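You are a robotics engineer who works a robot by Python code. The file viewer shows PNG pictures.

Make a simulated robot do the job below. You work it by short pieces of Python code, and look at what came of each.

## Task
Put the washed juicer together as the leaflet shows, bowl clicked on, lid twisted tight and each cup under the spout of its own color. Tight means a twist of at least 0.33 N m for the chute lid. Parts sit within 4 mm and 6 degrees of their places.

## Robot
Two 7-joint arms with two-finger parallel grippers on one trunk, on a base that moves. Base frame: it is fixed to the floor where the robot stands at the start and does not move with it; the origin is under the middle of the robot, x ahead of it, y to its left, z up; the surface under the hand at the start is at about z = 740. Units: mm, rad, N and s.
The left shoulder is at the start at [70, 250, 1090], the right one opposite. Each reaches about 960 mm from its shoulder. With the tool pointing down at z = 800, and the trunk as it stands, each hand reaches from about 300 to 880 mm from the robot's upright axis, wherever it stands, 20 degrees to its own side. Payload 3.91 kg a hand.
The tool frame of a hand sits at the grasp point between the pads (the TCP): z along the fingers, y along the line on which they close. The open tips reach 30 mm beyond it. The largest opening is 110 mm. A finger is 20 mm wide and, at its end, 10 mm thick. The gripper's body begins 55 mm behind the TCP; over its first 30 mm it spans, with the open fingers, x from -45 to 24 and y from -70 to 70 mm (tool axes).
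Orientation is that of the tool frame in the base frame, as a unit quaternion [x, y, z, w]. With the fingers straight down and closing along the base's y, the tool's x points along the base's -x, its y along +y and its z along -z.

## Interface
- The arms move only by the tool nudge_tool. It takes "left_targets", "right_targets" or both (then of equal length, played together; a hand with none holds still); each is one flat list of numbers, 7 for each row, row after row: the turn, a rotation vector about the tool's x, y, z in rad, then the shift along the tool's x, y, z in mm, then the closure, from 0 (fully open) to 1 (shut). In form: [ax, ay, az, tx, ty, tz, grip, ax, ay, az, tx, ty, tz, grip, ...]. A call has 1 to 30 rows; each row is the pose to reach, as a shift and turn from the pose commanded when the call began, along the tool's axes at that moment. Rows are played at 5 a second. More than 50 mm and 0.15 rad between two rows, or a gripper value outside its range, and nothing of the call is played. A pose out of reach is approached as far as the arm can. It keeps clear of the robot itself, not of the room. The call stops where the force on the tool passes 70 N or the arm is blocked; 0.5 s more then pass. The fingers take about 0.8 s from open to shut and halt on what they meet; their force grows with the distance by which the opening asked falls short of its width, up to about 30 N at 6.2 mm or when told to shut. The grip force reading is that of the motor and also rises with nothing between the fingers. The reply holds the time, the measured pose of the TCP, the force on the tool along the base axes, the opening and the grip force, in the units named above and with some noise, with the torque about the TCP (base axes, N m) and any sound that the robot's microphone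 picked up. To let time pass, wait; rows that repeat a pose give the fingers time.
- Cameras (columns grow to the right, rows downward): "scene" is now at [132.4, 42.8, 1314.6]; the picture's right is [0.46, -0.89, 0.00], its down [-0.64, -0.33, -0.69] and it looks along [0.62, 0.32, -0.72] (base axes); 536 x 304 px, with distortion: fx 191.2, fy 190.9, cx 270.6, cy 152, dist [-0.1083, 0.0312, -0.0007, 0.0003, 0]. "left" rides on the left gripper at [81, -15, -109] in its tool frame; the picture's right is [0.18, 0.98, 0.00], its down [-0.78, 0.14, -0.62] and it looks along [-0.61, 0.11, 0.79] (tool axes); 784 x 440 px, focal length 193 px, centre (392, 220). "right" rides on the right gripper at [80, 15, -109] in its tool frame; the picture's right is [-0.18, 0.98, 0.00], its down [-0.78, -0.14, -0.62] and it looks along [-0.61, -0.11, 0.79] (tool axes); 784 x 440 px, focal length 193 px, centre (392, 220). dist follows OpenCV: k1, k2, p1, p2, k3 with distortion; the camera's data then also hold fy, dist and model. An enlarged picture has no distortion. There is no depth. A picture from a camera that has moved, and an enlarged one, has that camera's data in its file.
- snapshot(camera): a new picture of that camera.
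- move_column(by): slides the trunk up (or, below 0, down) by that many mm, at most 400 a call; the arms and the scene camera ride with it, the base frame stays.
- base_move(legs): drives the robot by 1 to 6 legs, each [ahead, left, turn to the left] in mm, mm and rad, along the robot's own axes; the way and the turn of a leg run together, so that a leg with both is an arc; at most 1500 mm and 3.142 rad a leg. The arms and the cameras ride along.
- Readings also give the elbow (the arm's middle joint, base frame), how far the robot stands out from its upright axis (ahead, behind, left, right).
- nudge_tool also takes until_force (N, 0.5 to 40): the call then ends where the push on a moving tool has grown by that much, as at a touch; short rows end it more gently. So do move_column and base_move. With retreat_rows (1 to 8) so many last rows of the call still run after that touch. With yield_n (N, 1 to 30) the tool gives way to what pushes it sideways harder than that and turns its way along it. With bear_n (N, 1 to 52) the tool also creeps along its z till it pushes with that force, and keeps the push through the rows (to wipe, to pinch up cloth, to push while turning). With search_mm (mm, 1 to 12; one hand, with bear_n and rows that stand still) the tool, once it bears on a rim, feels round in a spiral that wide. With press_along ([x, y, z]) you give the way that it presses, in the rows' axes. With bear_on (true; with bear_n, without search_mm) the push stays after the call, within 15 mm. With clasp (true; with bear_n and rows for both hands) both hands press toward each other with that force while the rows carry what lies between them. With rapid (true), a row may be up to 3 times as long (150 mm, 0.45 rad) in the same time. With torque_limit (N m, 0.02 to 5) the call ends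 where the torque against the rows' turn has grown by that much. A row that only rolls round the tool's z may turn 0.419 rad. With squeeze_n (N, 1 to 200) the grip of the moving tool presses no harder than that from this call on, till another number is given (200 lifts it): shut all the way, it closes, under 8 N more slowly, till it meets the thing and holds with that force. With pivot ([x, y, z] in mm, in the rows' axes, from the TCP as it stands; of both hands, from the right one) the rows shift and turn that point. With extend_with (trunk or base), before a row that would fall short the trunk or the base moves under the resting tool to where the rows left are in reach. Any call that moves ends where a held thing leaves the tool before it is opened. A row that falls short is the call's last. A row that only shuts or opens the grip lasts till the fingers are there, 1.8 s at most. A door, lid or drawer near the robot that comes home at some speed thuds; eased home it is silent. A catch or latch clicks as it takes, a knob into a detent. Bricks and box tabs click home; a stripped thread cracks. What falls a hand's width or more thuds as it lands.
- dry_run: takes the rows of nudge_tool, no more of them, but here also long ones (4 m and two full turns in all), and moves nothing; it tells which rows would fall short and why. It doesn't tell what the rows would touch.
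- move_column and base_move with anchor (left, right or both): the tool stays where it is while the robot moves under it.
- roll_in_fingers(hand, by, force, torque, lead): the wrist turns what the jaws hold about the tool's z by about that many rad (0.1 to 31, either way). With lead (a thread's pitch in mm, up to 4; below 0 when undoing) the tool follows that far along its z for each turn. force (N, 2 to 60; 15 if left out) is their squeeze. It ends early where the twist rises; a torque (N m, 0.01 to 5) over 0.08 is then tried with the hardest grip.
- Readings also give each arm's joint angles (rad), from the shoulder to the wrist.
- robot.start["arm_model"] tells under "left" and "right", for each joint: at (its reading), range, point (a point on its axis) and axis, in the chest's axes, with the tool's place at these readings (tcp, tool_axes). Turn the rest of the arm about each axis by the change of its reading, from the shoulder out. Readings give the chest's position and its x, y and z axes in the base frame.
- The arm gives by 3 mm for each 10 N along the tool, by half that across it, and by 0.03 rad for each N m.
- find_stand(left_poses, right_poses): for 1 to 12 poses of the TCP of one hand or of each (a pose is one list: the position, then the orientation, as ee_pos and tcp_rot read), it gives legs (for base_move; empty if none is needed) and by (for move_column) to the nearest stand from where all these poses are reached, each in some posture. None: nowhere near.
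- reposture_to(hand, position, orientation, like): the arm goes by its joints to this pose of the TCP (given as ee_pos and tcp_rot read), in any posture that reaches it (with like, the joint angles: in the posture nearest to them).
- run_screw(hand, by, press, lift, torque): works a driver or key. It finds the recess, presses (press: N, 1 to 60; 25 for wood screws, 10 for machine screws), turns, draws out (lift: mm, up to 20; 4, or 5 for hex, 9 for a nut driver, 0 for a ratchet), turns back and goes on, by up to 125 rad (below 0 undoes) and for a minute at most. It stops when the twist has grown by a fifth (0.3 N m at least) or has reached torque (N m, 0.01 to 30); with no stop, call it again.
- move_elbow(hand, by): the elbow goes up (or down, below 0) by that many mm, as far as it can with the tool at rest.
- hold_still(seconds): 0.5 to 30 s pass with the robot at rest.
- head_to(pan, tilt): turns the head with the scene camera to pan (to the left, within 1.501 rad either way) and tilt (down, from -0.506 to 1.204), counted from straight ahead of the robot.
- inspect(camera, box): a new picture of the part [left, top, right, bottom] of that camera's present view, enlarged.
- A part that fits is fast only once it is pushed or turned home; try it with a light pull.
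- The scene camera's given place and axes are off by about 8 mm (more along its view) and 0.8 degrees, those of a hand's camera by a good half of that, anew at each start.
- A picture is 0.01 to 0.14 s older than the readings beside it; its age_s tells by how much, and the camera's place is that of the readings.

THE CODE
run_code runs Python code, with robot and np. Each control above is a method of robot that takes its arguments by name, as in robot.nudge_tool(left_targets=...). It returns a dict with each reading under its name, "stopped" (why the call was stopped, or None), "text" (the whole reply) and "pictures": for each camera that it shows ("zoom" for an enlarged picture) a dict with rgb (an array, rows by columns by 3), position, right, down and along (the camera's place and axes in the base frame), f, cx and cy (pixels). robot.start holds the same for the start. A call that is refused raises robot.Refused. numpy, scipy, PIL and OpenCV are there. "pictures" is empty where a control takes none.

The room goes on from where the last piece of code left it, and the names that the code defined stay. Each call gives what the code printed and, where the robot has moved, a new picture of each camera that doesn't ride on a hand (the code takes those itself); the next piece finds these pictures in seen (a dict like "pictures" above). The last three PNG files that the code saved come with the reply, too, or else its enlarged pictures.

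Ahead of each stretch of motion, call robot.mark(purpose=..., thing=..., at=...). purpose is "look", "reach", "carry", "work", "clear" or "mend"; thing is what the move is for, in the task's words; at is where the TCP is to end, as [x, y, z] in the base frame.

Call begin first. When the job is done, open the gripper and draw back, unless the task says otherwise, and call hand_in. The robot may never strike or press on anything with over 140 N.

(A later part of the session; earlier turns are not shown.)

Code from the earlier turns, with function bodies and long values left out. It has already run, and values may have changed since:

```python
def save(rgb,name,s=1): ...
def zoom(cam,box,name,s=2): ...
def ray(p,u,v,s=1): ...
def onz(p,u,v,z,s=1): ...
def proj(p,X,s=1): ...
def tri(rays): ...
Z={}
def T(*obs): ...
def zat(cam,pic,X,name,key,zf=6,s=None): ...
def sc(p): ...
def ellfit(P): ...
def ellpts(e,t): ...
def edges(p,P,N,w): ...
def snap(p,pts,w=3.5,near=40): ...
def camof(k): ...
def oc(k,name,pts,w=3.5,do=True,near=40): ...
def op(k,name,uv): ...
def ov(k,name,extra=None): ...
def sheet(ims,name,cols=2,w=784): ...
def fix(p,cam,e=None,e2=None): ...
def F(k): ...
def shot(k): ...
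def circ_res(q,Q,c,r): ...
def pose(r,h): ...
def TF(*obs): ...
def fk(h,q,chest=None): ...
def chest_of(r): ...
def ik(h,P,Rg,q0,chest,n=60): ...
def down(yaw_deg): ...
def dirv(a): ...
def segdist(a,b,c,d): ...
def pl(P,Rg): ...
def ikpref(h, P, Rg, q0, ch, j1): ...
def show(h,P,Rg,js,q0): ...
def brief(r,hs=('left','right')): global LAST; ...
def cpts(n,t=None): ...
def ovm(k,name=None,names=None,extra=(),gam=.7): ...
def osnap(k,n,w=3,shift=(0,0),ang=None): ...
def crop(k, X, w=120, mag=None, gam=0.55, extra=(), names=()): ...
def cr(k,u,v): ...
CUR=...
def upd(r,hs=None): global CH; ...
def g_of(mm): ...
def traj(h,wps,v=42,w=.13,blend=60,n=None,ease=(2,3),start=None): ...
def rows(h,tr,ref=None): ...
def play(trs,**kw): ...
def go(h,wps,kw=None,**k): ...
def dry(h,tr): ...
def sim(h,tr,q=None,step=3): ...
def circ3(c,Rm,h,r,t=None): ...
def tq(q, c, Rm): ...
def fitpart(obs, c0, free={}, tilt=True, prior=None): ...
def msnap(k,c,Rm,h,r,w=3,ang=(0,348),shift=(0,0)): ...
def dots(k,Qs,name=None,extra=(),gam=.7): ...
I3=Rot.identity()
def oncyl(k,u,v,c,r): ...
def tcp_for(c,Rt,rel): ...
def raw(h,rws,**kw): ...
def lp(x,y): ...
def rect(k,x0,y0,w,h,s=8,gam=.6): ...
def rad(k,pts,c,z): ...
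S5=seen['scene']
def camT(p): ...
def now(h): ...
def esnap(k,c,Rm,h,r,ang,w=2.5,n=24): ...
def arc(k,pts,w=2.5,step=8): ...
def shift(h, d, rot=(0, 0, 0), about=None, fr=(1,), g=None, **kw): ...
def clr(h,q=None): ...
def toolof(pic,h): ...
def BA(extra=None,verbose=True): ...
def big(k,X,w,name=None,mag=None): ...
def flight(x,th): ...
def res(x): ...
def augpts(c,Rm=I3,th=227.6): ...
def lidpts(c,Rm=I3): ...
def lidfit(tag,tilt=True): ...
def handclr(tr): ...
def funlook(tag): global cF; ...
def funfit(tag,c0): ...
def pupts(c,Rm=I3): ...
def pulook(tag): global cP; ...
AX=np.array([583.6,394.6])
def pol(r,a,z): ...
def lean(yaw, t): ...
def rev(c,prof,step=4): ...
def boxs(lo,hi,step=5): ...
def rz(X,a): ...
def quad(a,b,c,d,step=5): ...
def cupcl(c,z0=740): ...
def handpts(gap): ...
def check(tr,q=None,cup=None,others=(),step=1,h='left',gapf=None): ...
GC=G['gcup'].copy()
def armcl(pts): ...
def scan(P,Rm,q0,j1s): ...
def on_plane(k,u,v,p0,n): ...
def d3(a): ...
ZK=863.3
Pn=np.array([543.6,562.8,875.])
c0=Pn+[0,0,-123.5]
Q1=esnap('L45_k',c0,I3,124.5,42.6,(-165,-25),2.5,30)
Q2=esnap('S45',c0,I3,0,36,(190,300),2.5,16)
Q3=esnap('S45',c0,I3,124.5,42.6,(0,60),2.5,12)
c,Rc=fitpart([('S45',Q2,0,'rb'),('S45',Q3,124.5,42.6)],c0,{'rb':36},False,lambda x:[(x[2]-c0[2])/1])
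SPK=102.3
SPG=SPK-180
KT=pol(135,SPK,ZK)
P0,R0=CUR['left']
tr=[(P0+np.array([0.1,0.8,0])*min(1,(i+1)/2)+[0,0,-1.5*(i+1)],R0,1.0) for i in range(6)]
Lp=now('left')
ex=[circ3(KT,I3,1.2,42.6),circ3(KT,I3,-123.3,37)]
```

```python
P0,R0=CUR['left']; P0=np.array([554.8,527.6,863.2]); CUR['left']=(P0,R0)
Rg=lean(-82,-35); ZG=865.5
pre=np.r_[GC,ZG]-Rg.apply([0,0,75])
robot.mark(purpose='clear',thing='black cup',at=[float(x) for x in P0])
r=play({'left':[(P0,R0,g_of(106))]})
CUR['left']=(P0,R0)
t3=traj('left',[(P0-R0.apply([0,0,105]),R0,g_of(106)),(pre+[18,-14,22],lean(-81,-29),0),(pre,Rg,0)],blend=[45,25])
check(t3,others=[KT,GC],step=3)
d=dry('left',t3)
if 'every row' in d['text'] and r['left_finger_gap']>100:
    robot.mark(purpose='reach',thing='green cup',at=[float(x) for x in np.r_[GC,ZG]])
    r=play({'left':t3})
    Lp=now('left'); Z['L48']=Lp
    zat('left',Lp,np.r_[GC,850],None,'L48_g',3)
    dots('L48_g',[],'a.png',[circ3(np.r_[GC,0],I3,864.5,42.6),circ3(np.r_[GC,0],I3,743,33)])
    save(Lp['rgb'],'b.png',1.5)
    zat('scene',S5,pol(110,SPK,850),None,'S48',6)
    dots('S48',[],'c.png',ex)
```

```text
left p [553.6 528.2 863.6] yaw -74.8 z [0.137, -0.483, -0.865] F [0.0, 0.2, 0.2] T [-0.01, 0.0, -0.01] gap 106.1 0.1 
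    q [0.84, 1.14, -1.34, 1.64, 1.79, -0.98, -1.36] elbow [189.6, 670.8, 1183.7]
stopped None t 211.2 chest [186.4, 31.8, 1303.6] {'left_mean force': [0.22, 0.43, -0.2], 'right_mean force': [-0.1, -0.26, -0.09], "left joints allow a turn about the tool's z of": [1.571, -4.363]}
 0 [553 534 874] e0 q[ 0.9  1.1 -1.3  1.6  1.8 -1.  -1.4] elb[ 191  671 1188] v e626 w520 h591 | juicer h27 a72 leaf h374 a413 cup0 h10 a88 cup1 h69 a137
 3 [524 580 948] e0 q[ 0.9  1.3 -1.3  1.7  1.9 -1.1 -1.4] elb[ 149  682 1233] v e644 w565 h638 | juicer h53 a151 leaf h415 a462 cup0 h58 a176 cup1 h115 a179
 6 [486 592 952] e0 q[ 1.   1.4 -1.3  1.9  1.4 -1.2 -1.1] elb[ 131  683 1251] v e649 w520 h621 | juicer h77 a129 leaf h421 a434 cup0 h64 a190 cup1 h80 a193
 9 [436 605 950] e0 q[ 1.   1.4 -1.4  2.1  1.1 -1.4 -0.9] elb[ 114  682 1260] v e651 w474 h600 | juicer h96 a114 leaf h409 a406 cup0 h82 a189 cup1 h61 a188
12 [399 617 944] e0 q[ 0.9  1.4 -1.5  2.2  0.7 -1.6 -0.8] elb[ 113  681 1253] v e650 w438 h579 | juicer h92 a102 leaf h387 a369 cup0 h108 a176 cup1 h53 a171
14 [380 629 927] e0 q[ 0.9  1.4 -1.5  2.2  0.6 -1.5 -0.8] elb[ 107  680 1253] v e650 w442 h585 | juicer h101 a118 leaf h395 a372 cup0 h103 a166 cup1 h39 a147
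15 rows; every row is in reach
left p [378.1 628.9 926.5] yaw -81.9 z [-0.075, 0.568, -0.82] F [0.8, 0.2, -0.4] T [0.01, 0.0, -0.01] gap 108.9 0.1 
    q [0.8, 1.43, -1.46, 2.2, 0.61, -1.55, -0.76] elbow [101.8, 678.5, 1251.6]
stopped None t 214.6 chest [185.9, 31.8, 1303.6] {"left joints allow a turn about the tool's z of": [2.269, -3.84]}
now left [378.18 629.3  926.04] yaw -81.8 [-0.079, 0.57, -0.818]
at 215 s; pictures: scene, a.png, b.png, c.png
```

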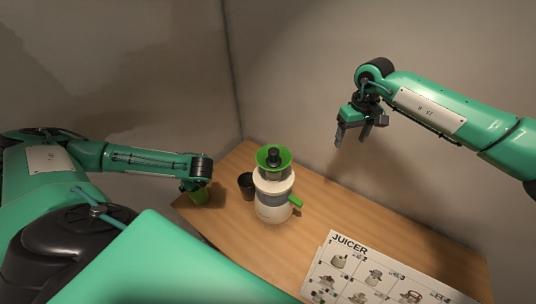

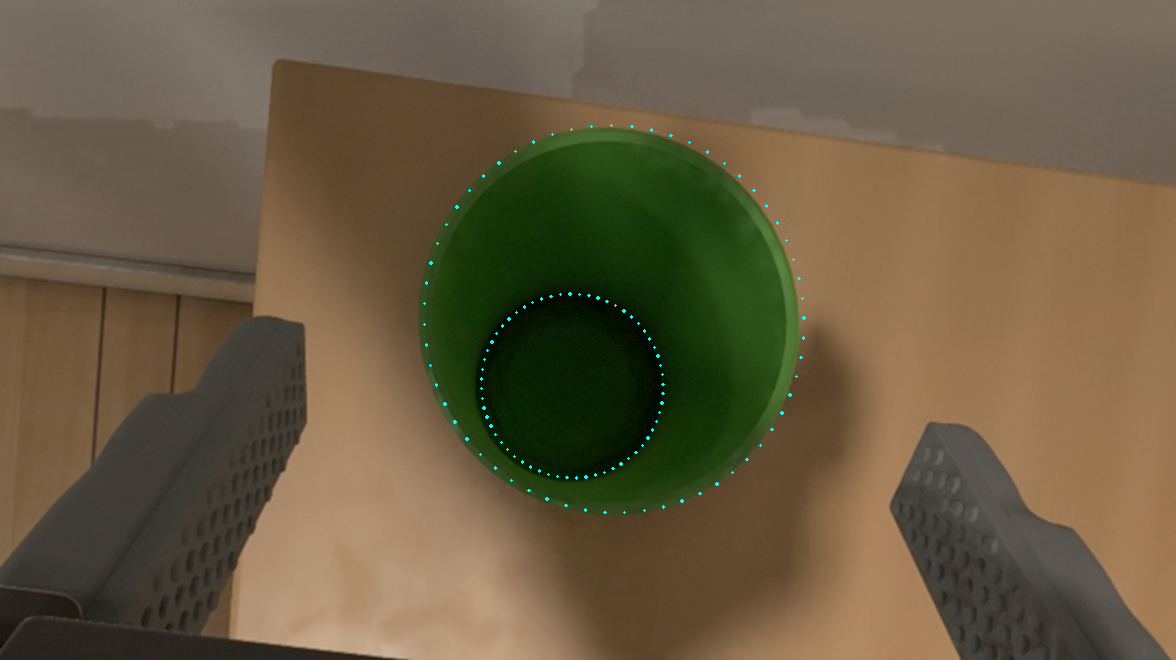

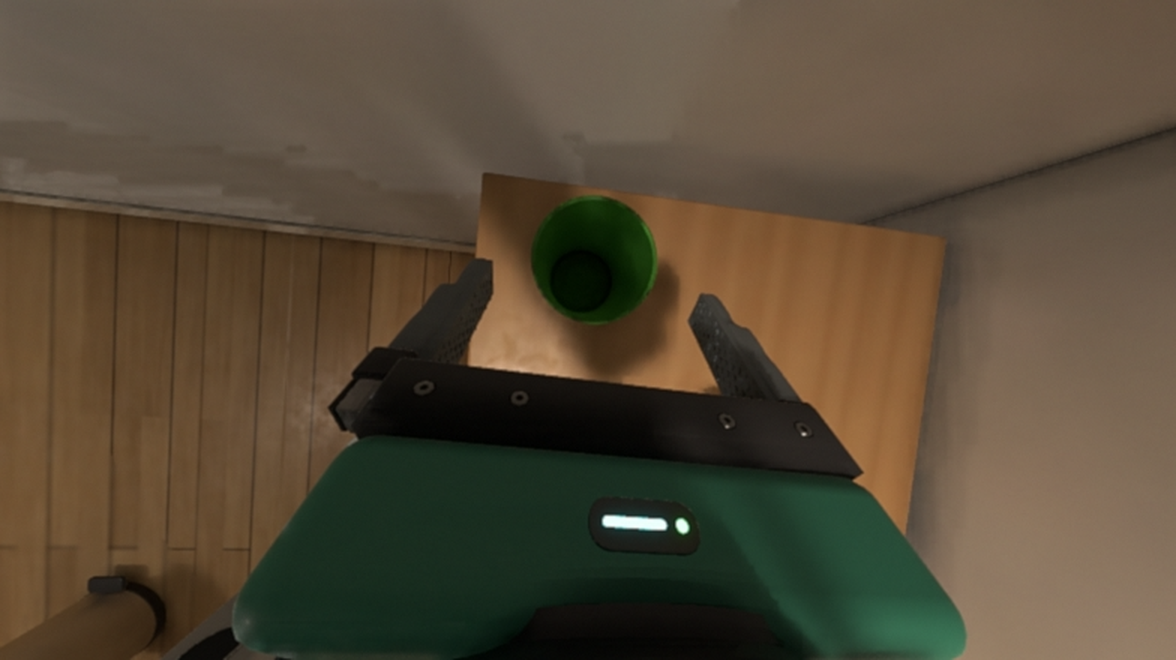

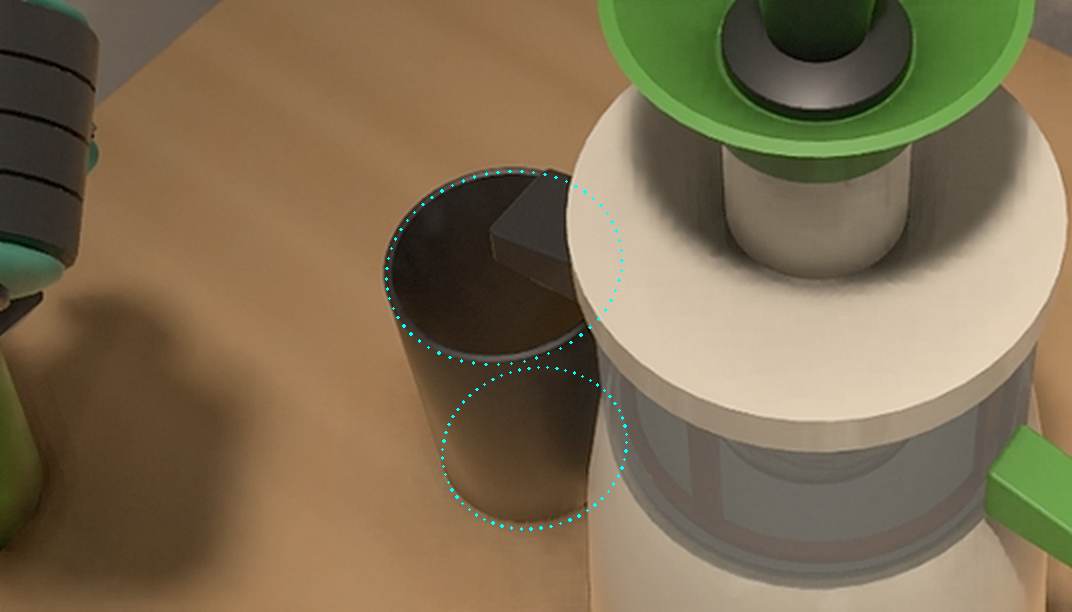

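```python
Q=esnap('S48',np.r_[KT[:2]+[0.3,1.5],740],I3,124.5,42.6,(40,150),2.5,30)
ck,_=fitpart([('S48',Q,124.5,42.7)],np.r_[KT[:2],740],{},False,lambda x:[(x[2]-740)/.5]); print(ck[:2]-KT[:2])
Q=esnap('L48_g',np.r_[GC+[-1.2,-.3],740],I3,124.5,42.6,(-20,220),2.5,40)
c,_=fitpart([('L48_g',Q,124.5,42.7)],np.r_[GC,740],{},False,lambda x:[(x[2]-740)/1.5])
if np.linalg.norm(c[:2]-GC)<4:
    GC=c[:2].copy(); tg=np.r_[GC,c[2]+125]
    robot.mark(purpose='reach',thing='green cup',at=[float(x) for x in tg])
    tr=traj('left',[(tg,Rg,0)],v=30,ease=(1,2)); tr.append((tr[-1][0],Rg,1.0))
    r=play({'left':tr},squeeze_n=20)
    Lp=now('left'); Z['L49']=Lp
    zat('left',Lp,np.r_[GC,850],None,'L49_g',2.5)
    dots('L49_g',[],'a.png',[circ3(np.r_[GC,0],I3,864.5,42.7),circ3(np.r_[GC,0],I3,743,33)])
    print(r['trunk travel left (down, up)'])
```

```text
c [555.21 528.44 740.01] +- [0.31 0.38 0.5 ] tilt mrad [ 0. -0.] +- [0.01 0.01] {} [0.1]
[0.37 1.94]
c [372.71 671.11 739.68] +- [0.05 0.13 0.25] tilt mrad [-0.  0.] +- [0.01 0.01] {} [0.16]
left p [373.1 670.4 866.4] yaw -81.9 z [-0.073, 0.567, -0.82] F [1.0, 0.2, 4.3] T [-0.08, 0.06, -0.01] gap 84.7 17.2 
    q [0.81, 1.4, -1.57, 2.02, 0.55, -1.37, -0.76] elbow [106.6, 679.4, 1241.3]
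stopped None t 217.9 chest [185.9, 31.6, 1300.8] {"left joints allow a turn about the tool's z of": [2.269, -3.84]}
now left [372.86 672.47 867.36] yaw -81.8 [-0.078, 0.567, -0.82]
[-739.0, 201.0]
at 218 s; pictures: scene, a.png
```

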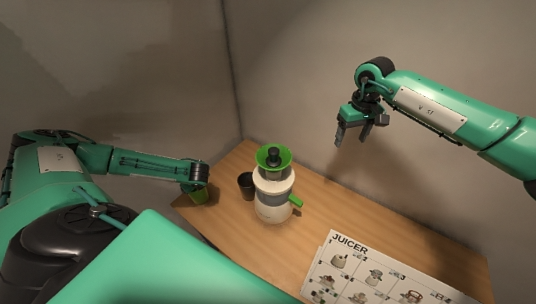

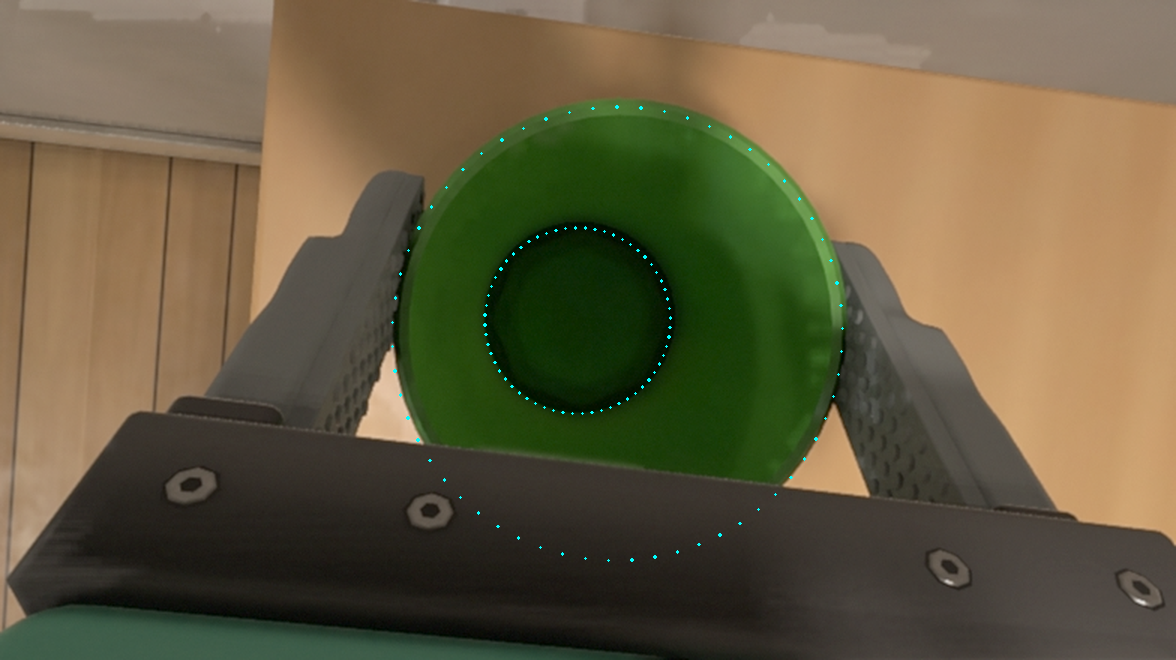

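```python
robot.mark(purpose='carry',thing='green cup',at=[float(x) for x in pol(135,SPG,866)])
r=upd(robot.move_column(by=195))
Lp=now('left'); Z['L50']=Lp
S7=robot.snapshot(camera='scene')['pictures']['scene']
zat('left',Lp,CUR['left'][0]+[0,0,-15],None,'L50_g',2.5)
Pn=CUR['left'][0]
dots('L50_g',[],'a.png',[circ3(Pn,I3,-2,42.7),circ3(Pn,I3,-123.5,33)])
Rg2=lean(-58,-35)
t4=traj('left',[(pol(200,195,1052),lean(-75,-35)),(pol(222,250,1050),lean(-65,-35)),(pol(195,300,1040),Rg2),(pol(188,296,900),Rg2)],blend=[120,80,50])
q4=check(t4,cup=126,others=[KT],step=1)
d=dry('left',t4)
t5=traj('left',[(pol(180,294,876),Rg2),(pol(135,SPG,870),Rg2)],start=t4[-1][:2],v=20)
q5=check(t5,q4,cup=126)
```

```text
left p [ 373.6  672.5 1059.8] yaw -81.9 z [-0.078, 0.568, -0.819] F [0.3, -0.9, -1.0] T [0.03, 0.02, 0.02] gap 84.7 17.1 
    q [0.8, 1.4, -1.57, 2.02, 0.55, -1.37, -0.76] elbow [106.5, 678.1, 1436.0]
right p [ 766.7  245.1 1355.1] yaw 60.2 z [0.003, -0.001, -1.0] F [-0.1, 0.3, 0.3] T [-0.02, 0.03, 0.0] gap 75.9 0.0 
    q [1.6, 0.22, -1.48, 1.42, -1.56, 1.66, -2.67] elbow [721.2, -126.1, 1512.6]
stopped None t 220.9 chest [187.5, 33.5, 1497.6] {}
now left [ 373.6   673.28 1061.38] yaw -81.8 [-0.077, 0.567, -0.82]
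 0 [ 374  660 1061] e0 q[ 0.8  1.4 -1.6  2.   0.6 -1.4 -0.7] elb[ 116  681 1431] v e649 w473 h616 | juicer h151 a174 c188 leaf h449 a443 c512 cup0 h227 a290 c163
 1 [ 376  632 1060] e0 q[ 0.8  1.3 -1.6  2.1  0.5 -1.5 -0.7] elb[ 125  680 1421] v e647 w446 h588 | juicer h131 a157 c170 leaf h424 a419 c486 cup0 h213 a287 c148
 2 [ 378  591 1059] e0 q[ 0.8  1.3 -1.6  2.1  0.5 -1.6 -0.6] elb[ 142  678 1403] v e642 w405 h547 | juicer h103 a133 c147 leaf h386 a384 c447 cup0 h196 a284 c131
 3 [ 380  550 1058] e0 q[ 0.8  1.2 -1.6  2.2  0.5 -1.7 -0.5] elb[ 163  673 1381] v e633 w364 h506 | juicer h80 a114 c132 leaf h350 a351 c408 cup0 h185 a285 c120
 4 [ 382  509 1057] e0 q[ 0.7  1.1 -1.6  2.2  0.5 -1.8 -0.4] elb[ 185  665 1357] v e621 w324 h465 | juicer h63 a101 c119 leaf h314 a318 c370 cup0 h180 a290 c117
 5 [ 384  468 1056] e0 q[ 0.7  1.  -1.6  2.2  0.5 -1.9 -0.3] elb[ 210  652 1330] v e604 w283 h425 | juicer h54 a95 c99 leaf h279 a287 c331 cup0 h181 a299 c122
 6 [ 387  427 1054] e0 q[ 0.7  0.9 -1.6  2.2  0.6 -2.  -0.3] elb[ 236  633 1302] v e581 w242 h384 | juicer h55 a95 c86 leaf h245 a256 c292 cup0 h187 a311 c134
 7 [ 394  386 1053] e0 q[ 0.8  0.8 -1.7  2.2  0.7 -2.  -0.1] elb[ 291  616 1298] v e554 w201 h343 | juicer h57 a101 c76 leaf h212 a225 c252 cup0 h198 a325 c150
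 8 [ 406  347 1052] e0 q[ 0.9  0.7 -1.8  2.2  0.8 -2.   0.1] elb[ 346  590 1297] v e519 w160 h302 | juicer h58 a110 c71 leaf h179 a196 c211 cup0 h212 a341 c168
 9 [ 422  309 1052] e0 q[ 1.   0.5 -1.9  2.1  0.9 -2.   0.2] elb[ 387  559 1293] v e481 w120 h263 | juicer h59 a121 c70 leaf h147 a169 c170 cup0 h229 a358 c189
10 [ 443  273 1051] e0 q[ 1.   0.4 -1.9  2.   1.  -2.   0.2] elb[ 419  527 1290] v e443 w82 h225 | juicer h62 a120 c73 leaf h118 a145 c129 cup0 h246 a364 c209
11 [ 467  241 1051] e0 q[ 1.   0.3 -1.8  1.9  1.  -2.   0.3] elb[ 444  495 1287] v e408 w46 h189 | juicer h68 a114 c79 leaf h89 a126 c89 cup0 h264 a365 c230
12 [ 499  214 1050] e0 q[ 1.   0.2 -1.8  1.8  1.1 -2.   0.3] elb[ 462  467 1286] v e377 w16 h159 | juicer h76 a108 c83 leaf h70 a115 c53 cup0 h280 a367 c248
13 [ 537  201 1048] e0 q[ 1.   0.2 -1.8  1.7  1.1 -2.   0.2] elb[ 476  447 1289] v e354 w-3 h141 | juicer h79 a105 c61 leaf h63 a111 c26 cup0 h288 a372 c256
14 [ 578  202 1046] e0 q[ 1.1  0.1 -1.8  1.6  1.1 -1.9  0.1] elb[ 487  435 1297] v e340 w-8 h136 | juicer h79 a104 c39 leaf h51 a117 c27 cup0 h290 a378 c254
15 [ 618  211 1044] e0 q[ 1.1  0.1 -1.7  1.4  1.1 -1.9  0. ] elb[ 497  425 1305] v e329 w-6 h139 | juicer h82 a106 c30 leaf h47 a133 c53 cup0 h289 a384 c250
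16 [ 658  220 1036] e0 q[ 1.1  0.1 -1.7  1.3  1.1 -1.9 -0. ] elb[ 505  410 1310] v e313 w-2 h142 | juicer h90 a107 c33 leaf h68 a153 c86 cup0 h291 a388 c250
17 [ 676  226 1002] e0 q[ 1.1  0.  -1.7  1.1  1.1 -1.8 -0.1] elb[ 506  389 1299] v e292 w-0 h145 | juicer h87 a96 c39 leaf h81 a145 c102 cup0 h278 a376 c248
18 [673 226 961] e0 q[ 1.  -0.  -1.8  1.   1.1 -1.7 -0.1] elb[ 499  372 1281] v e276 w1 h145 | juicer h59 a81 c33 leaf h73 a121 c101 cup0 h261 a357 c243
19 [669 226 931] e0 q[ 1.  -0.  -1.8  0.9  1.  -1.7 -0.2] elb[ 493  356 1268] v e262 w1 h146 | juicer h51 a69 c29 leaf h69 a107 c93 cup0 h252 a344 c240
20 [667 226 910] e0 q[ 0.9 -0.1 -1.8  0.8  1.  -1.6 -0.2] elb[ 489  344 1259] v e251 w1 h146 | juicer h50 a63 c26 leaf h65 a100 c80 cup0 h248 a336 c238
21 [666 226 900] e0 q[ 0.9 -0.1 -1.8  0.8  1.  -1.6 -0.2] elb[ 487  337 1254] v e245 w2 h146 | juicer h51 a61 c25 leaf h62 a97 c75 cup0 h246 a333 c237
22 rows; every row is in reach
 0 [664 227 895] e0 q[ 0.9 -0.1 -1.8  0.8  1.  -1.6 -0.2] elb[ 485  336 1252] v e244 w3 h148 | juicer h51 a59 c23 leaf h60 a95 c72
 1 [658 230 886] e0 q[ 0.9 -0.1 -1.8  0.8  1.  -1.6 -0.2] elb[ 482  337 1248] v e246 w7 h152 | juicer h51 a53 c18 leaf h55 a88 c69
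 2 [646 238 878] e0 q[ 0.9 -0.  -1.8  0.8  1.  -1.6 -0.2] elb[ 476  349 1243] v e258 w18 h163 | juicer h47 a42 c16 leaf h48 a78 c69
 3 [633 248 873] e0 q[ 0.9 -0.  -1.8  0.9  1.  -1.6 -0.2] elb[ 470  365 1241] v e275 w29 h174 | juicer h41 a31 c20 leaf h44 a70 c72
 4 [623 255 871] e0 q[ 0.9  0.  -1.8  0.9  1.  -1.6 -0.1] elb[ 466  377 1240] v e288 w39 h183 | juicer h35 a23 c22 leaf h41 a65 c76
 5 [616 260 870] e0 q[ 0.9  0.  -1.8  1.   1.  -1.6 -0.1] elb[ 463  386 1239] v e297 w45 h189 | juicer h28 a18 c18 leaf h39 a61 c80
 6 [612 263 870] e0 q[ 0.9  0.1 -1.8  1.   1.  -1.6 -0.1] elb[ 461  390 1239] v e301 w48 h193 | juicer h24 a16 c15 leaf h38 a59 c82
at 221 s; pictures: scene, a.png
```

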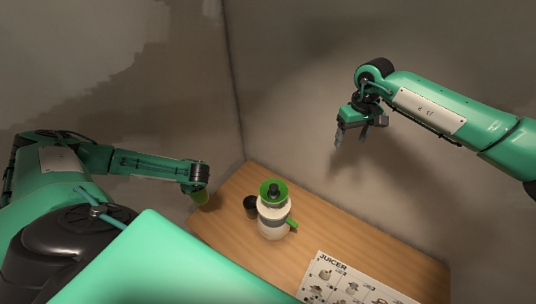

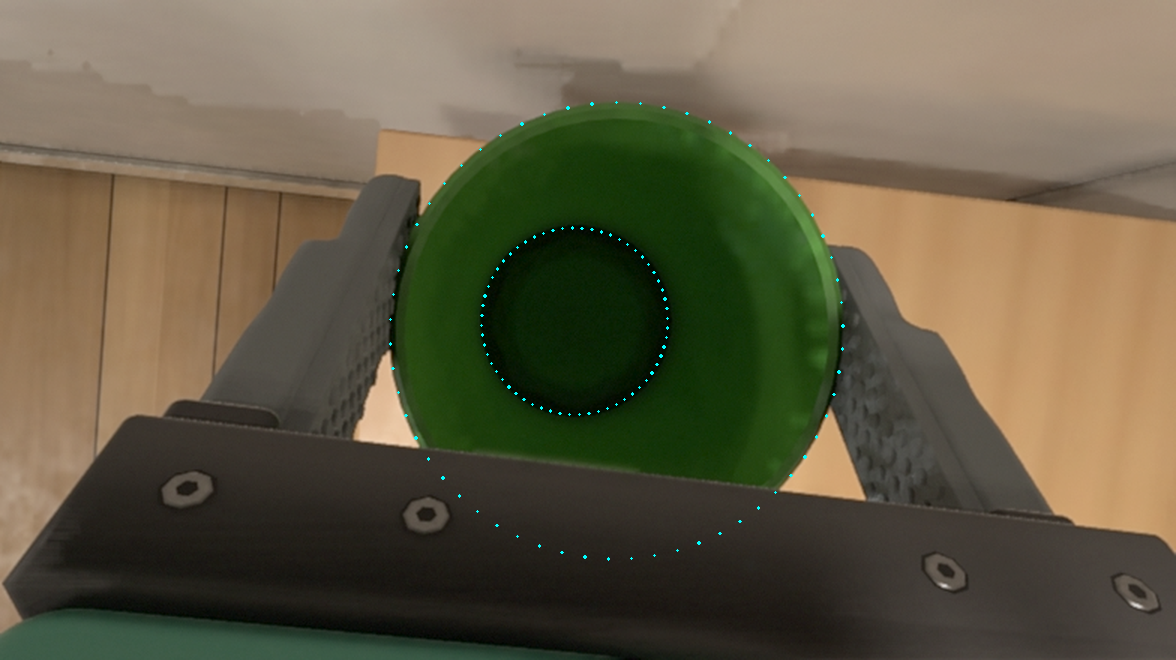

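```python
Rg2=lean(-62,-35)
t4=traj('left',[(pol(200,195,1060),lean(-76,-35)),(pol(205,248,1072),lean(-68,-35)),(pol(188,300,1066),Rg2),(pol(192,296,935),Rg2),(pol(180,291,882),Rg2)],blend=[120,80,45,25],v=40)
q4=check(t4,cup=126,others=[KT],step=1)
d=dry('left',t4)
t5=traj('left',[(pol(135,SPG,870),Rg2)],start=t4[-1][:2],v=20)
q5=check(t5,q4,cup=126)
```

```text
0 [ 374  660 1061] e0 q[ 0.8  1.4 -1.6  2.   0.6 -1.4 -0.7] elb[ 115  681 1431] v e649 w474 h617 | juicer h152 a175 c189 leaf h450 a444 c513 cup0 h228 a291 c164
 1 [ 376  635 1061] e0 q[ 0.8  1.3 -1.6  2.1  0.5 -1.5 -0.7] elb[ 124  680 1422] v e647 w448 h591 | juicer h133 a159 c172 leaf h426 a422 c489 cup0 h215 a288 c150
 2 [ 378  596 1061] e0 q[ 0.8  1.3 -1.6  2.1  0.5 -1.6 -0.6] elb[ 139  678 1406] v e643 w410 h552 | juicer h107 a136 c150 leaf h391 a389 c452 cup0 h199 a286 c134
 3 [ 380  557 1061] e0 q[ 0.8  1.2 -1.6  2.2  0.5 -1.6 -0.5] elb[ 158  675 1387] v e635 w371 h513 | juicer h85 a118 c134 leaf h357 a358 c415 cup0 h189 a287 c123
 4 [ 381  518 1061] e0 q[ 0.8  1.1 -1.6  2.2  0.5 -1.7 -0.5] elb[ 179  668 1365] v e625 w333 h474 | juicer h68 a105 c124 leaf h323 a328 c379 cup0 h184 a292 c119
 5 [ 383  480 1061] e0 q[ 0.7  1.1 -1.6  2.2  0.5 -1.8 -0.4] elb[ 202  657 1340] v e610 w294 h436 | juicer h57 a99 c105 leaf h290 a299 c342 cup0 h184 a300 c123
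 6 [ 386  441 1060] e0 q[ 0.7  1.  -1.6  2.2  0.6 -1.9 -0.3] elb[ 226  642 1314] v e591 w256 h398 | juicer h56 a99 c90 leaf h259 a270 c306 cup0 h190 a312 c132
 7 [ 391  402 1061] e0 q[ 0.8  0.9 -1.7  2.2  0.6 -2.  -0.2] elb[ 271  626 1303] v e567 w217 h359 | juicer h58 a103 c80 leaf h229 a242 c268 cup0 h199 a325 c146
 8 [ 400  365 1061] e0 q[ 0.9  0.7 -1.8  2.2  0.8 -2.   0. ] elb[ 329  605 1306] v e536 w179 h321 | juicer h59 a110 c73 leaf h198 a215 c230 cup0 h212 a341 c163
 9 [ 414  328 1063] e0 q[ 1.   0.6 -1.9  2.2  0.9 -2.   0.1] elb[ 375  577 1305] v e501 w141 h283 | juicer h62 a120 c69 leaf h168 a190 c192 cup0 h228 a357 c181
10 [ 433  295 1064] e0 q[ 1.   0.5 -1.9  2.1  1.  -2.   0.2] elb[ 411  547 1304] v e465 w104 h247 | juicer h63 a132 c69 leaf h142 a168 c154 cup0 h244 a374 c199
11 [ 457  264 1067] e0 q[ 1.   0.4 -1.9  2.   1.  -2.   0.2] elb[ 439  518 1304] v e431 w70 h213 | juicer h68 a127 c70 leaf h117 a150 c116 cup0 h261 a377 c217
12 [ 485  238 1069] e0 q[ 1.1  0.3 -1.8  1.9  1.1 -2.   0.2] elb[ 460  492 1305] v e402 w40 h182 | juicer h74 a122 c73 leaf h98 a138 c82 cup0 h276 a381 c233
13 [ 520  221 1070] e0 q[ 1.1  0.2 -1.8  1.8  1.1 -2.   0.2] elb[ 475  471 1308] v e378 w18 h160 | juicer h78 a119 c68 leaf h88 a133 c53 cup0 h288 a385 c244
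14 [ 558  215 1070] e0 q[ 1.1  0.2 -1.8  1.7  1.1 -2.   0.1] elb[ 487  456 1314] v e362 w6 h149 | juicer h80 a118 c47 leaf h85 a135 c38 cup0 h294 a391 c248
15 [ 597  219 1069] e0 q[ 1.1  0.2 -1.8  1.6  1.2 -1.9  0.1] elb[ 496  446 1321] v e350 w3 h147 | juicer h83 a120 c35 leaf h75 a145 c50 cup0 h296 a397 c246
16 [ 635  225 1067] e0 q[ 1.1  0.1 -1.8  1.5  1.2 -1.9 -0. ] elb[ 505  435 1328] v e337 w3 h147 | juicer h91 a123 c34 leaf h78 a161 c76 cup0 h300 a403 c247
17 [ 668  229 1052] e0 q[ 1.1  0.1 -1.8  1.3  1.1 -1.9 -0.1] elb[ 512  416 1327] v e318 w2 h147 | juicer h97 a120 c35 leaf h88 a170 c101 cup0 h299 a401 c249
18 [ 674  228 1014] e0 q[ 1.1  0.  -1.8  1.2  1.1 -1.8 -0.1] elb[ 509  398 1310] v e301 w-0 h144 | juicer h93 a103 c36 leaf h80 a147 c102 cup0 h283 a384 c246
19 [671 225 975] e0 q[ 1.   0.  -1.8  1.1  1.1 -1.7 -0.2] elb[ 504  381 1292] v e285 w-2 h142 | juicer h65 a88 c33 leaf h71 a121 c101 cup0 h269 a366 c244
20 [666 223 937] e0 q[ 1.  -0.  -1.8  1.   1.  -1.7 -0.2] elb[ 497  362 1274] v e268 w-4 h141 | juicer h50 a74 c29 leaf h63 a100 c92 cup0 h258 a349 c242
21 [658 224 909] e0 q[ 0.9 -0.1 -1.9  0.9  1.  -1.6 -0.2] elb[ 489  352 1261] v e259 w-1 h144 | juicer h47 a62 c22 leaf h51 a85 c74 cup0 h248 a335 c236
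22 [651 226 891] e0 q[ 0.9 -0.1 -1.9  0.9  1.  -1.6 -0.2] elb[ 484  347 1252] v e255 w2 h146 | juicer h48 a55 c18 leaf h43 a77 c64 cup0 h243 a326 c231
23 [648 227 882] e0 q[ 0.9 -0.1 -1.9  0.9  1.  -1.6 -0.2] elb[ 481  343 1248] v e252 w3 h148 | juicer h52 a52 c19 leaf h39 a73 c60 cup0 h240 a321 c229
24 rows; every row is in reach
 0 [645 230 881] e0 q[ 0.9 -0.1 -1.9  0.9  1.  -1.6 -0.2] elb[ 479  348 1247] v e257 w7 h152 | juicer h50 a49 c16 leaf h38 a70 c61
 1 [638 237 879] e0 q[ 0.9 -0.  -1.9  0.9  1.  -1.6 -0.2] elb[ 476  358 1246] v e267 w15 h160 | juicer h46 a42 c15 leaf h37 a67 c64
 2 [628 247 875] e0 q[ 0.9  0.  -1.9  1.   1.  -1.6 -0.2] elb[ 472  372 1245] v e281 w27 h172 | juicer h41 a32 c18 leaf h35 a61 c70
 3 [620 255 873] e0 q[ 0.9  0.  -1.9  1.   1.  -1.6 -0.2] elb[ 468  381 1244] v e292 w36 h181 | juicer h35 a25 c21 leaf h33 a56 c76
 4 [615 260 871] e0 q[ 0.9  0.  -1.9  1.   1.  -1.6 -0.1] elb[ 466  388 1243] v e298 w42 h187 | juicer h29 a21 c18 leaf h32 a54 c80
 5 [612 263 870] e0 q[ 0.9  0.1 -1.9  1.   1.  -1.6 -0.1] elb[ 465  391 1243] v e302 w45 h190 | juicer h25 a18 c15 leaf h32 a53 c82
at 221 s; pictures: scene
```

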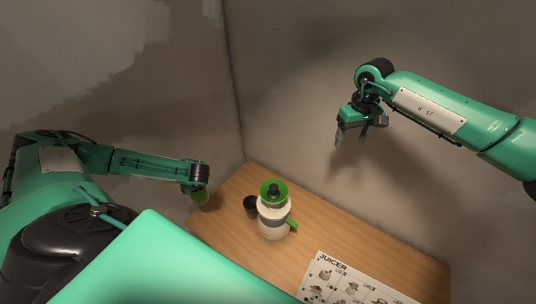

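```python
t4=traj('left',[(pol(200,195,1060),lean(-76,-35)),(pol(205,248,1072),lean(-68,-35)),(pol(190,300,1066),Rg2),(pol(194,297,935),Rg2),(pol(184,293,880),Rg2)],blend=[120,80,45,25],v=40)
d=dry('left',t4)
if 'every row' in d['text']:
    robot.mark(purpose='carry',thing='green cup',at=[float(x) for x in pol(135,SPG,866)])
    r=play({'left':t4})
    Lp=now('left'); Z['L51']=Lp; Pn=CUR['left'][0]
    S7=robot.snapshot(camera='scene')['pictures']['scene']
    zat('left',Lp,pol(110,SPG,880),None,'L51_g',2)
    ex=[circ3(Pn,I3,-2,42.7),circ3(np.r_[AX,0],I3,999,74),circ3(np.r_[AX,0],I3,746,85),circ3(pol(135,SPG,0),I3,740,35)]
    dots('L51_g',[],'a.png',ex)
    zat('scene',S7,pol(110,SPG,950),None,'S51',3.2)
    dots('S51',[],'b.png',ex)
    Rp=robot.snapshot(camera='right')['pictures']['right']
    zat('right',Rp,pol(110,SPG,950),None,'R51',2.5)
    dots('R51',[],'c.png',ex)
    q5=check(traj('left',[(pol(135,SPG,870),Rg2)],v=20),cup=126)
```

```text
24 rows; every row is in reach
left p [653.1 222.3 877.8] yaw -62.1 z [-0.271, 0.508, -0.818] F [-0.3, -0.9, -1.2] T [0.03, 0.01, 0.0] gap 84.7 16.8 
    q [0.97, -0.12, -2.05, 0.82, 1.19, -1.51, -0.18] elbow [494.3, 327.8, 1269.5]
stopped None t 226.7 chest [188.9, 31.0, 1498.2] {"left joints allow a turn about the tool's z of": [2.793, -3.316]}
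now left [652.93 222.68 877.36] yaw -62.2 [-0.272, 0.51, -0.816]
 0 [649 226 877] e0 q[ 1.  -0.1 -2.   0.8  1.2 -1.5 -0.2] elb[ 497  331 1266] v e237 w2 h147 | juicer h55 a63 c23 leaf h39 a73 c59
 1 [641 234 875] e0 q[ 1.  -0.1 -2.1  0.9  1.2 -1.5 -0.2] elb[ 495  343 1267] v e249 w11 h156 | juicer h49 a55 c19 leaf h37 a68 c63
 2 [630 246 873] e0 q[ 1.  -0.  -2.1  0.9  1.2 -1.5 -0.1] elb[ 493  360 1268] v e266 w25 h170 | juicer h42 a44 c20 leaf h35 a62 c69
 3 [621 254 872] e0 q[ 1.  -0.  -2.1  1.   1.2 -1.5 -0.1] elb[ 490  372 1268] v e278 w35 h180 | juicer h36 a36 c22 leaf h33 a57 c75
 4 [615 260 871] e0 q[ 1.   0.  -2.1  1.   1.2 -1.5 -0.1] elb[ 488  380 1269] v e286 w42 h186 | juicer h29 a31 c18 leaf h32 a54 c80
 5 [612 263 870] e0 q[ 1.   0.  -2.1  1.   1.2 -1.5 -0.1] elb[ 487  383 1269] v e290 w45 h190 | juicer h25 a29 c15 leaf h32 a53 c82
at 227 s; pictures: scene, a.png, b.png, c.png
```

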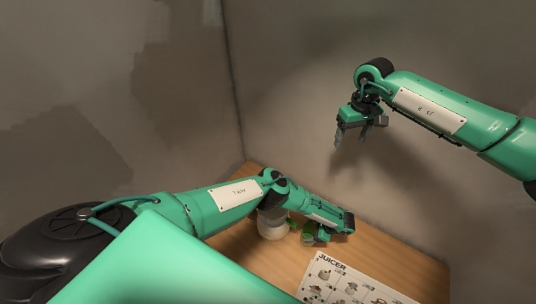

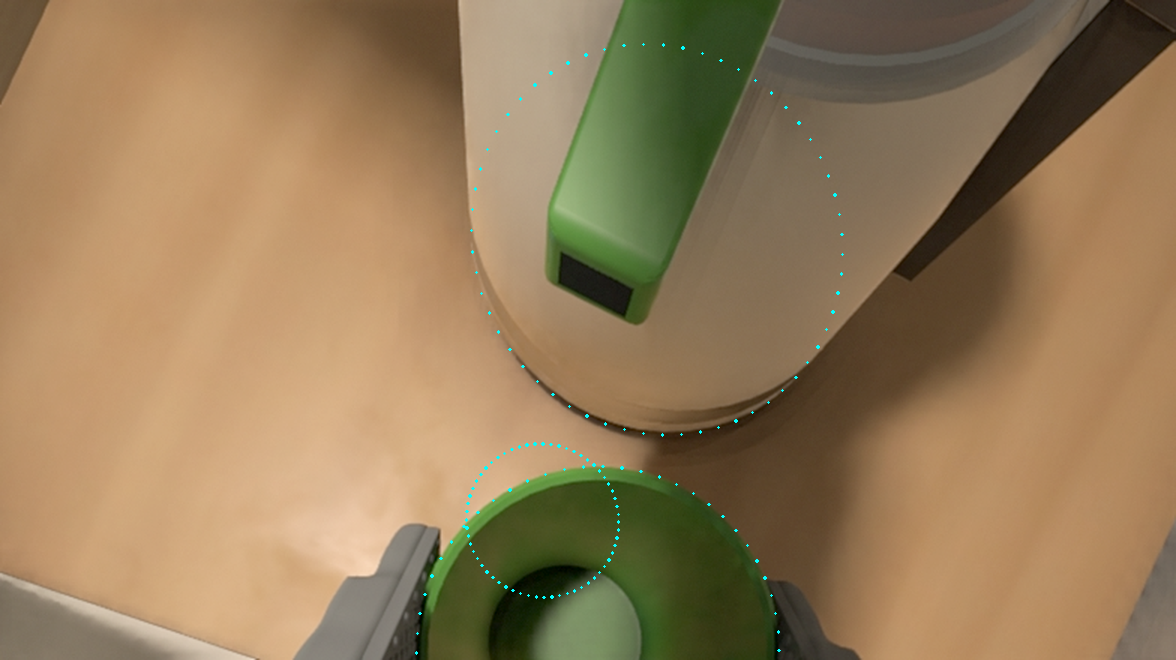

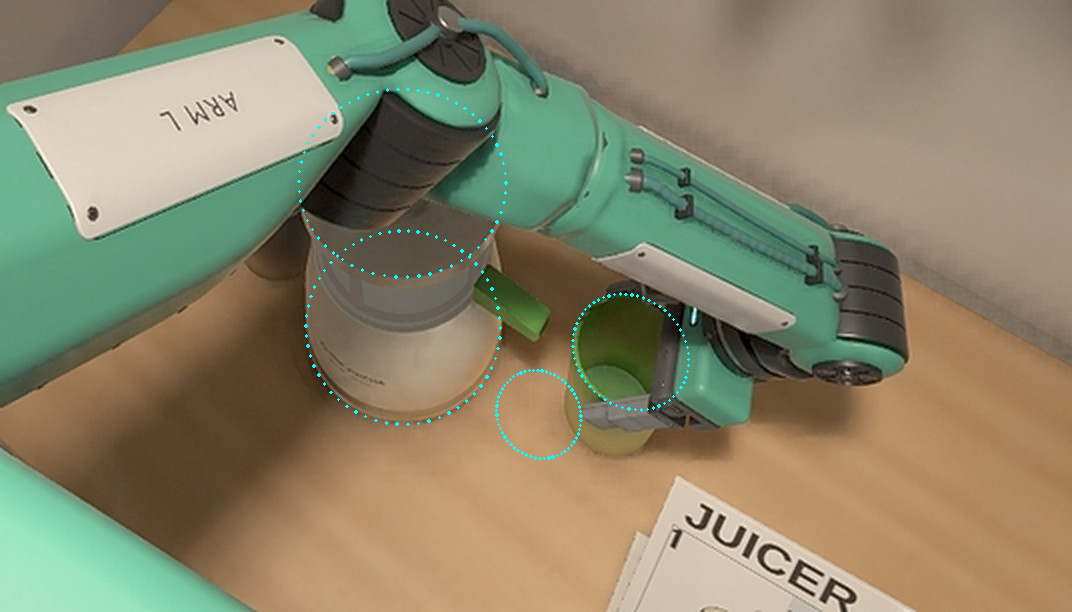

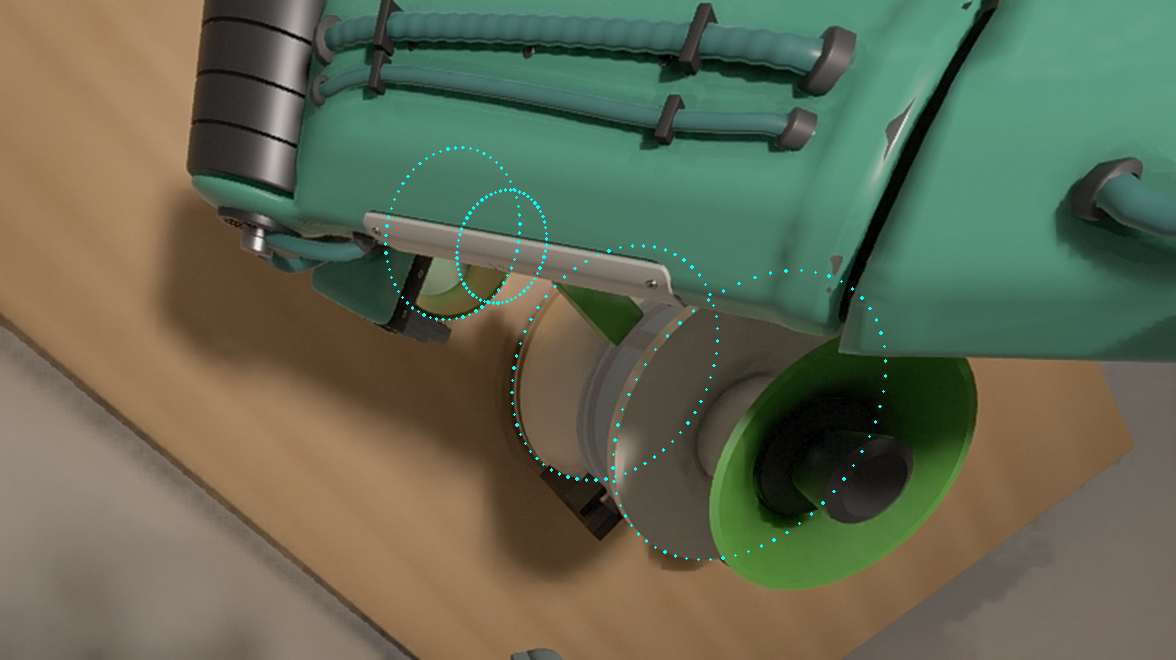

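```python
k='L51_g'; s=sc(Z[k])
# base foot circle in this picture
Qb=esnap(k,np.r_[AX,0],I3,746,85,(235,325),2.5,30)
Qc=esnap(k,Pn,I3,-2,42.7,(50,190),2.5,30)
dots(k,[Qb,Qc],'a.png')
cc,_=fitpart([(k,Qc,0,42.7)],Pn+[0,0,-2],{},False); print('cup rel tcp',cc-Pn)
pts={'o1':(560,251),'o2':(633,290),'o3':(630,315),'o4':(558,277)}
for z in (898,902,906):
    X=np.array([onz(F(k),u/s,v/s,z) for u,v in pts.values()]) if False else None
o,d=ray(F(k),595.3/s,283.2/s)
for z in (896,900,904,908):
    X=o+d*(z-o[2])/d[2]; e=X[:2]-AX; print(z,X,np.linalg.norm(e).round(1),np.degrees(np.arctan2(e[1],e[0])).round(2))
# spout side edges: planes through the camera
for (a,b) in (((625,0),(550,205)),((783,0),(668,268))):
    r1=ray(F(k),a[0]/s,a[1]/s)[1]; r2=ray(F(k),b[0]/s,b[1]/s)[1]; n=np.cross(r1,r2); n/=np.linalg.norm(n); print(n)
    if a[0]==625: n1=n
dv=np.cross(n1,n); dv/=np.linalg.norm(dv); print(dv,np.degrees(np.arctan2(dv[1],dv[0])),np.degrees(np.arcsin(dv[2])))
print(o)
zat('left',Lp,pol(105,SPG,915),'b.png','L51_s',3.5)
```

```text
c [652.83 222.26 875.85] +- [0.08 0.22 0.56] tilt mrad [0. 0.] +- [0.01 0.01] {} [0.16]
cup rel tcp [-0.09 -0.42 -1.51]
896 [607.51 278.02 896.  ] 119.0 -78.41
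900 [608.51 275.81 900.  ] 121.4 -78.16
904 [609.5 273.6 904. ] 123.7 -77.92
908 [610.5  271.38 908.  ] 126.1 -77.68
[-0.94 -0.26  0.2 ]
[-0.98 -0.21  0.02]
[ 0.2  -0.94 -0.27] -77.95082729720933 -15.870617438327661
[ 635.77  215.37 1009.32]
at 227 s; pictures: a.png, b.png
```

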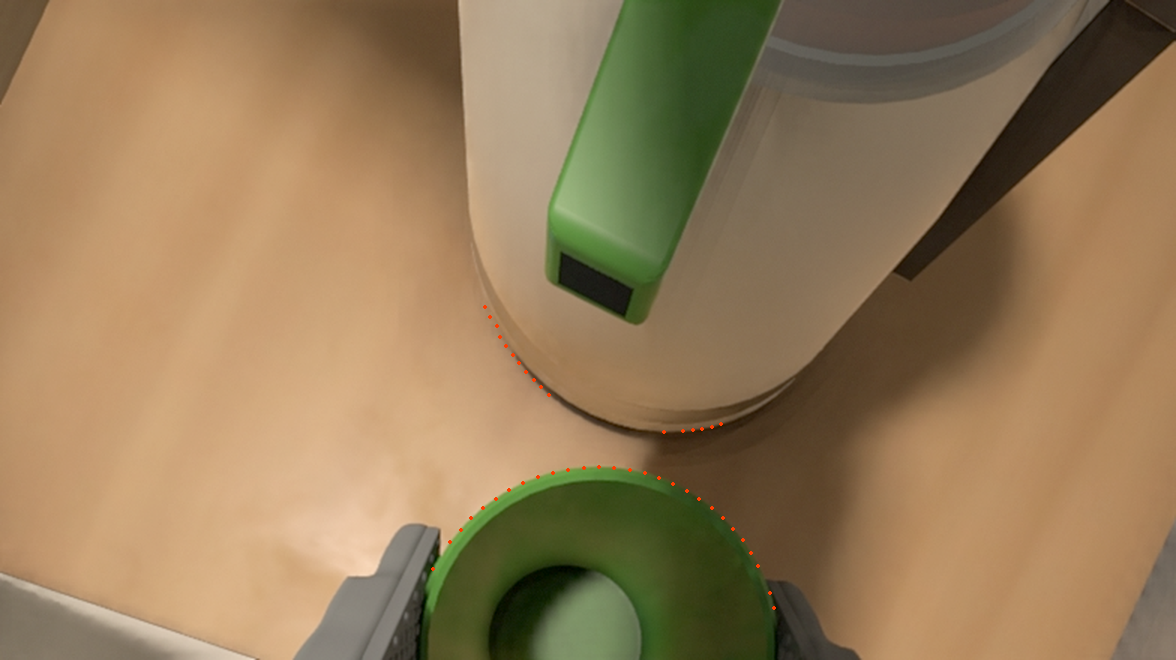

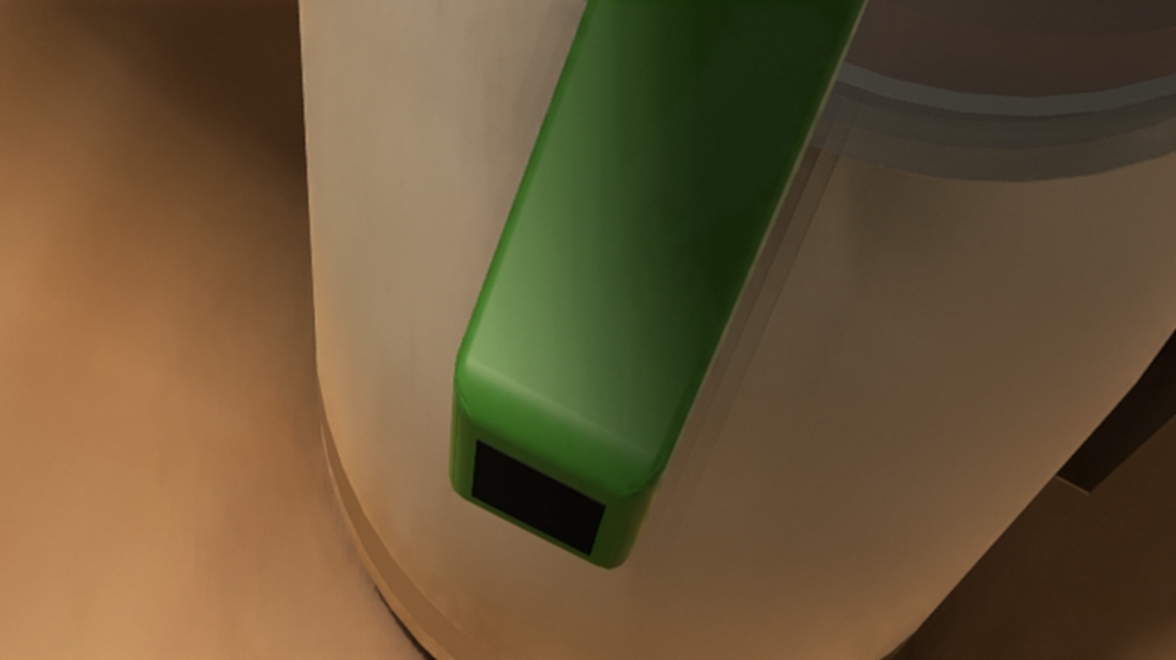

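```python
SPG=-77.8; GT=pol(135,SPG,866); R0=CUR['left'][1]
robot.mark(purpose='carry',thing='green cup',at=[float(x) for x in GT])
r=go('left',[(GT+[0.1,0.4,4],R0)],v=16,ease=(1,2))
Lp=now('left'); Z['L52']=Lp; Pn=CUR['left'][0]
zat('left',Lp,pol(110,SPG,860),None,'L52_g',2)
ex=[circ3(GT,I3,2.5,42.7),circ3(np.r_[AX,0],I3,746,84.5),circ3(GT,I3,-119,33)]
dots('L52_g',[],'a.png',ex)
zat('scene',S7,pol(90,SPG,850),None,'S52',5)
dots('S52',[],'b.png',ex)
zat('right',Rp,pol(110,SPG,950),None,'R52',2.5)
dots('R52',[],'c.png',ex)
```

```text
left p [610.9 264.9 872.8] yaw -62.2 z [-0.268, 0.509, -0.818] F [0.2, 0.4, 0.1] T [0.0, 0.02, 0.03] gap 84.7 16.7 
    q [1.0, 0.03, -2.09, 1.04, 1.17, -1.48, -0.08] elbow [484.6, 384.6, 1271.1]
stopped None t 228.4 chest [188.9, 30.5, 1498.0] {"left joints allow a turn about the tool's z of": [2.793, -3.665]}
now left [612.42 264.55 871.47] yaw -62.2 [-0.271, 0.51, -0.816]
at 228 s; pictures: scene, a.png, b.png, c.png
```

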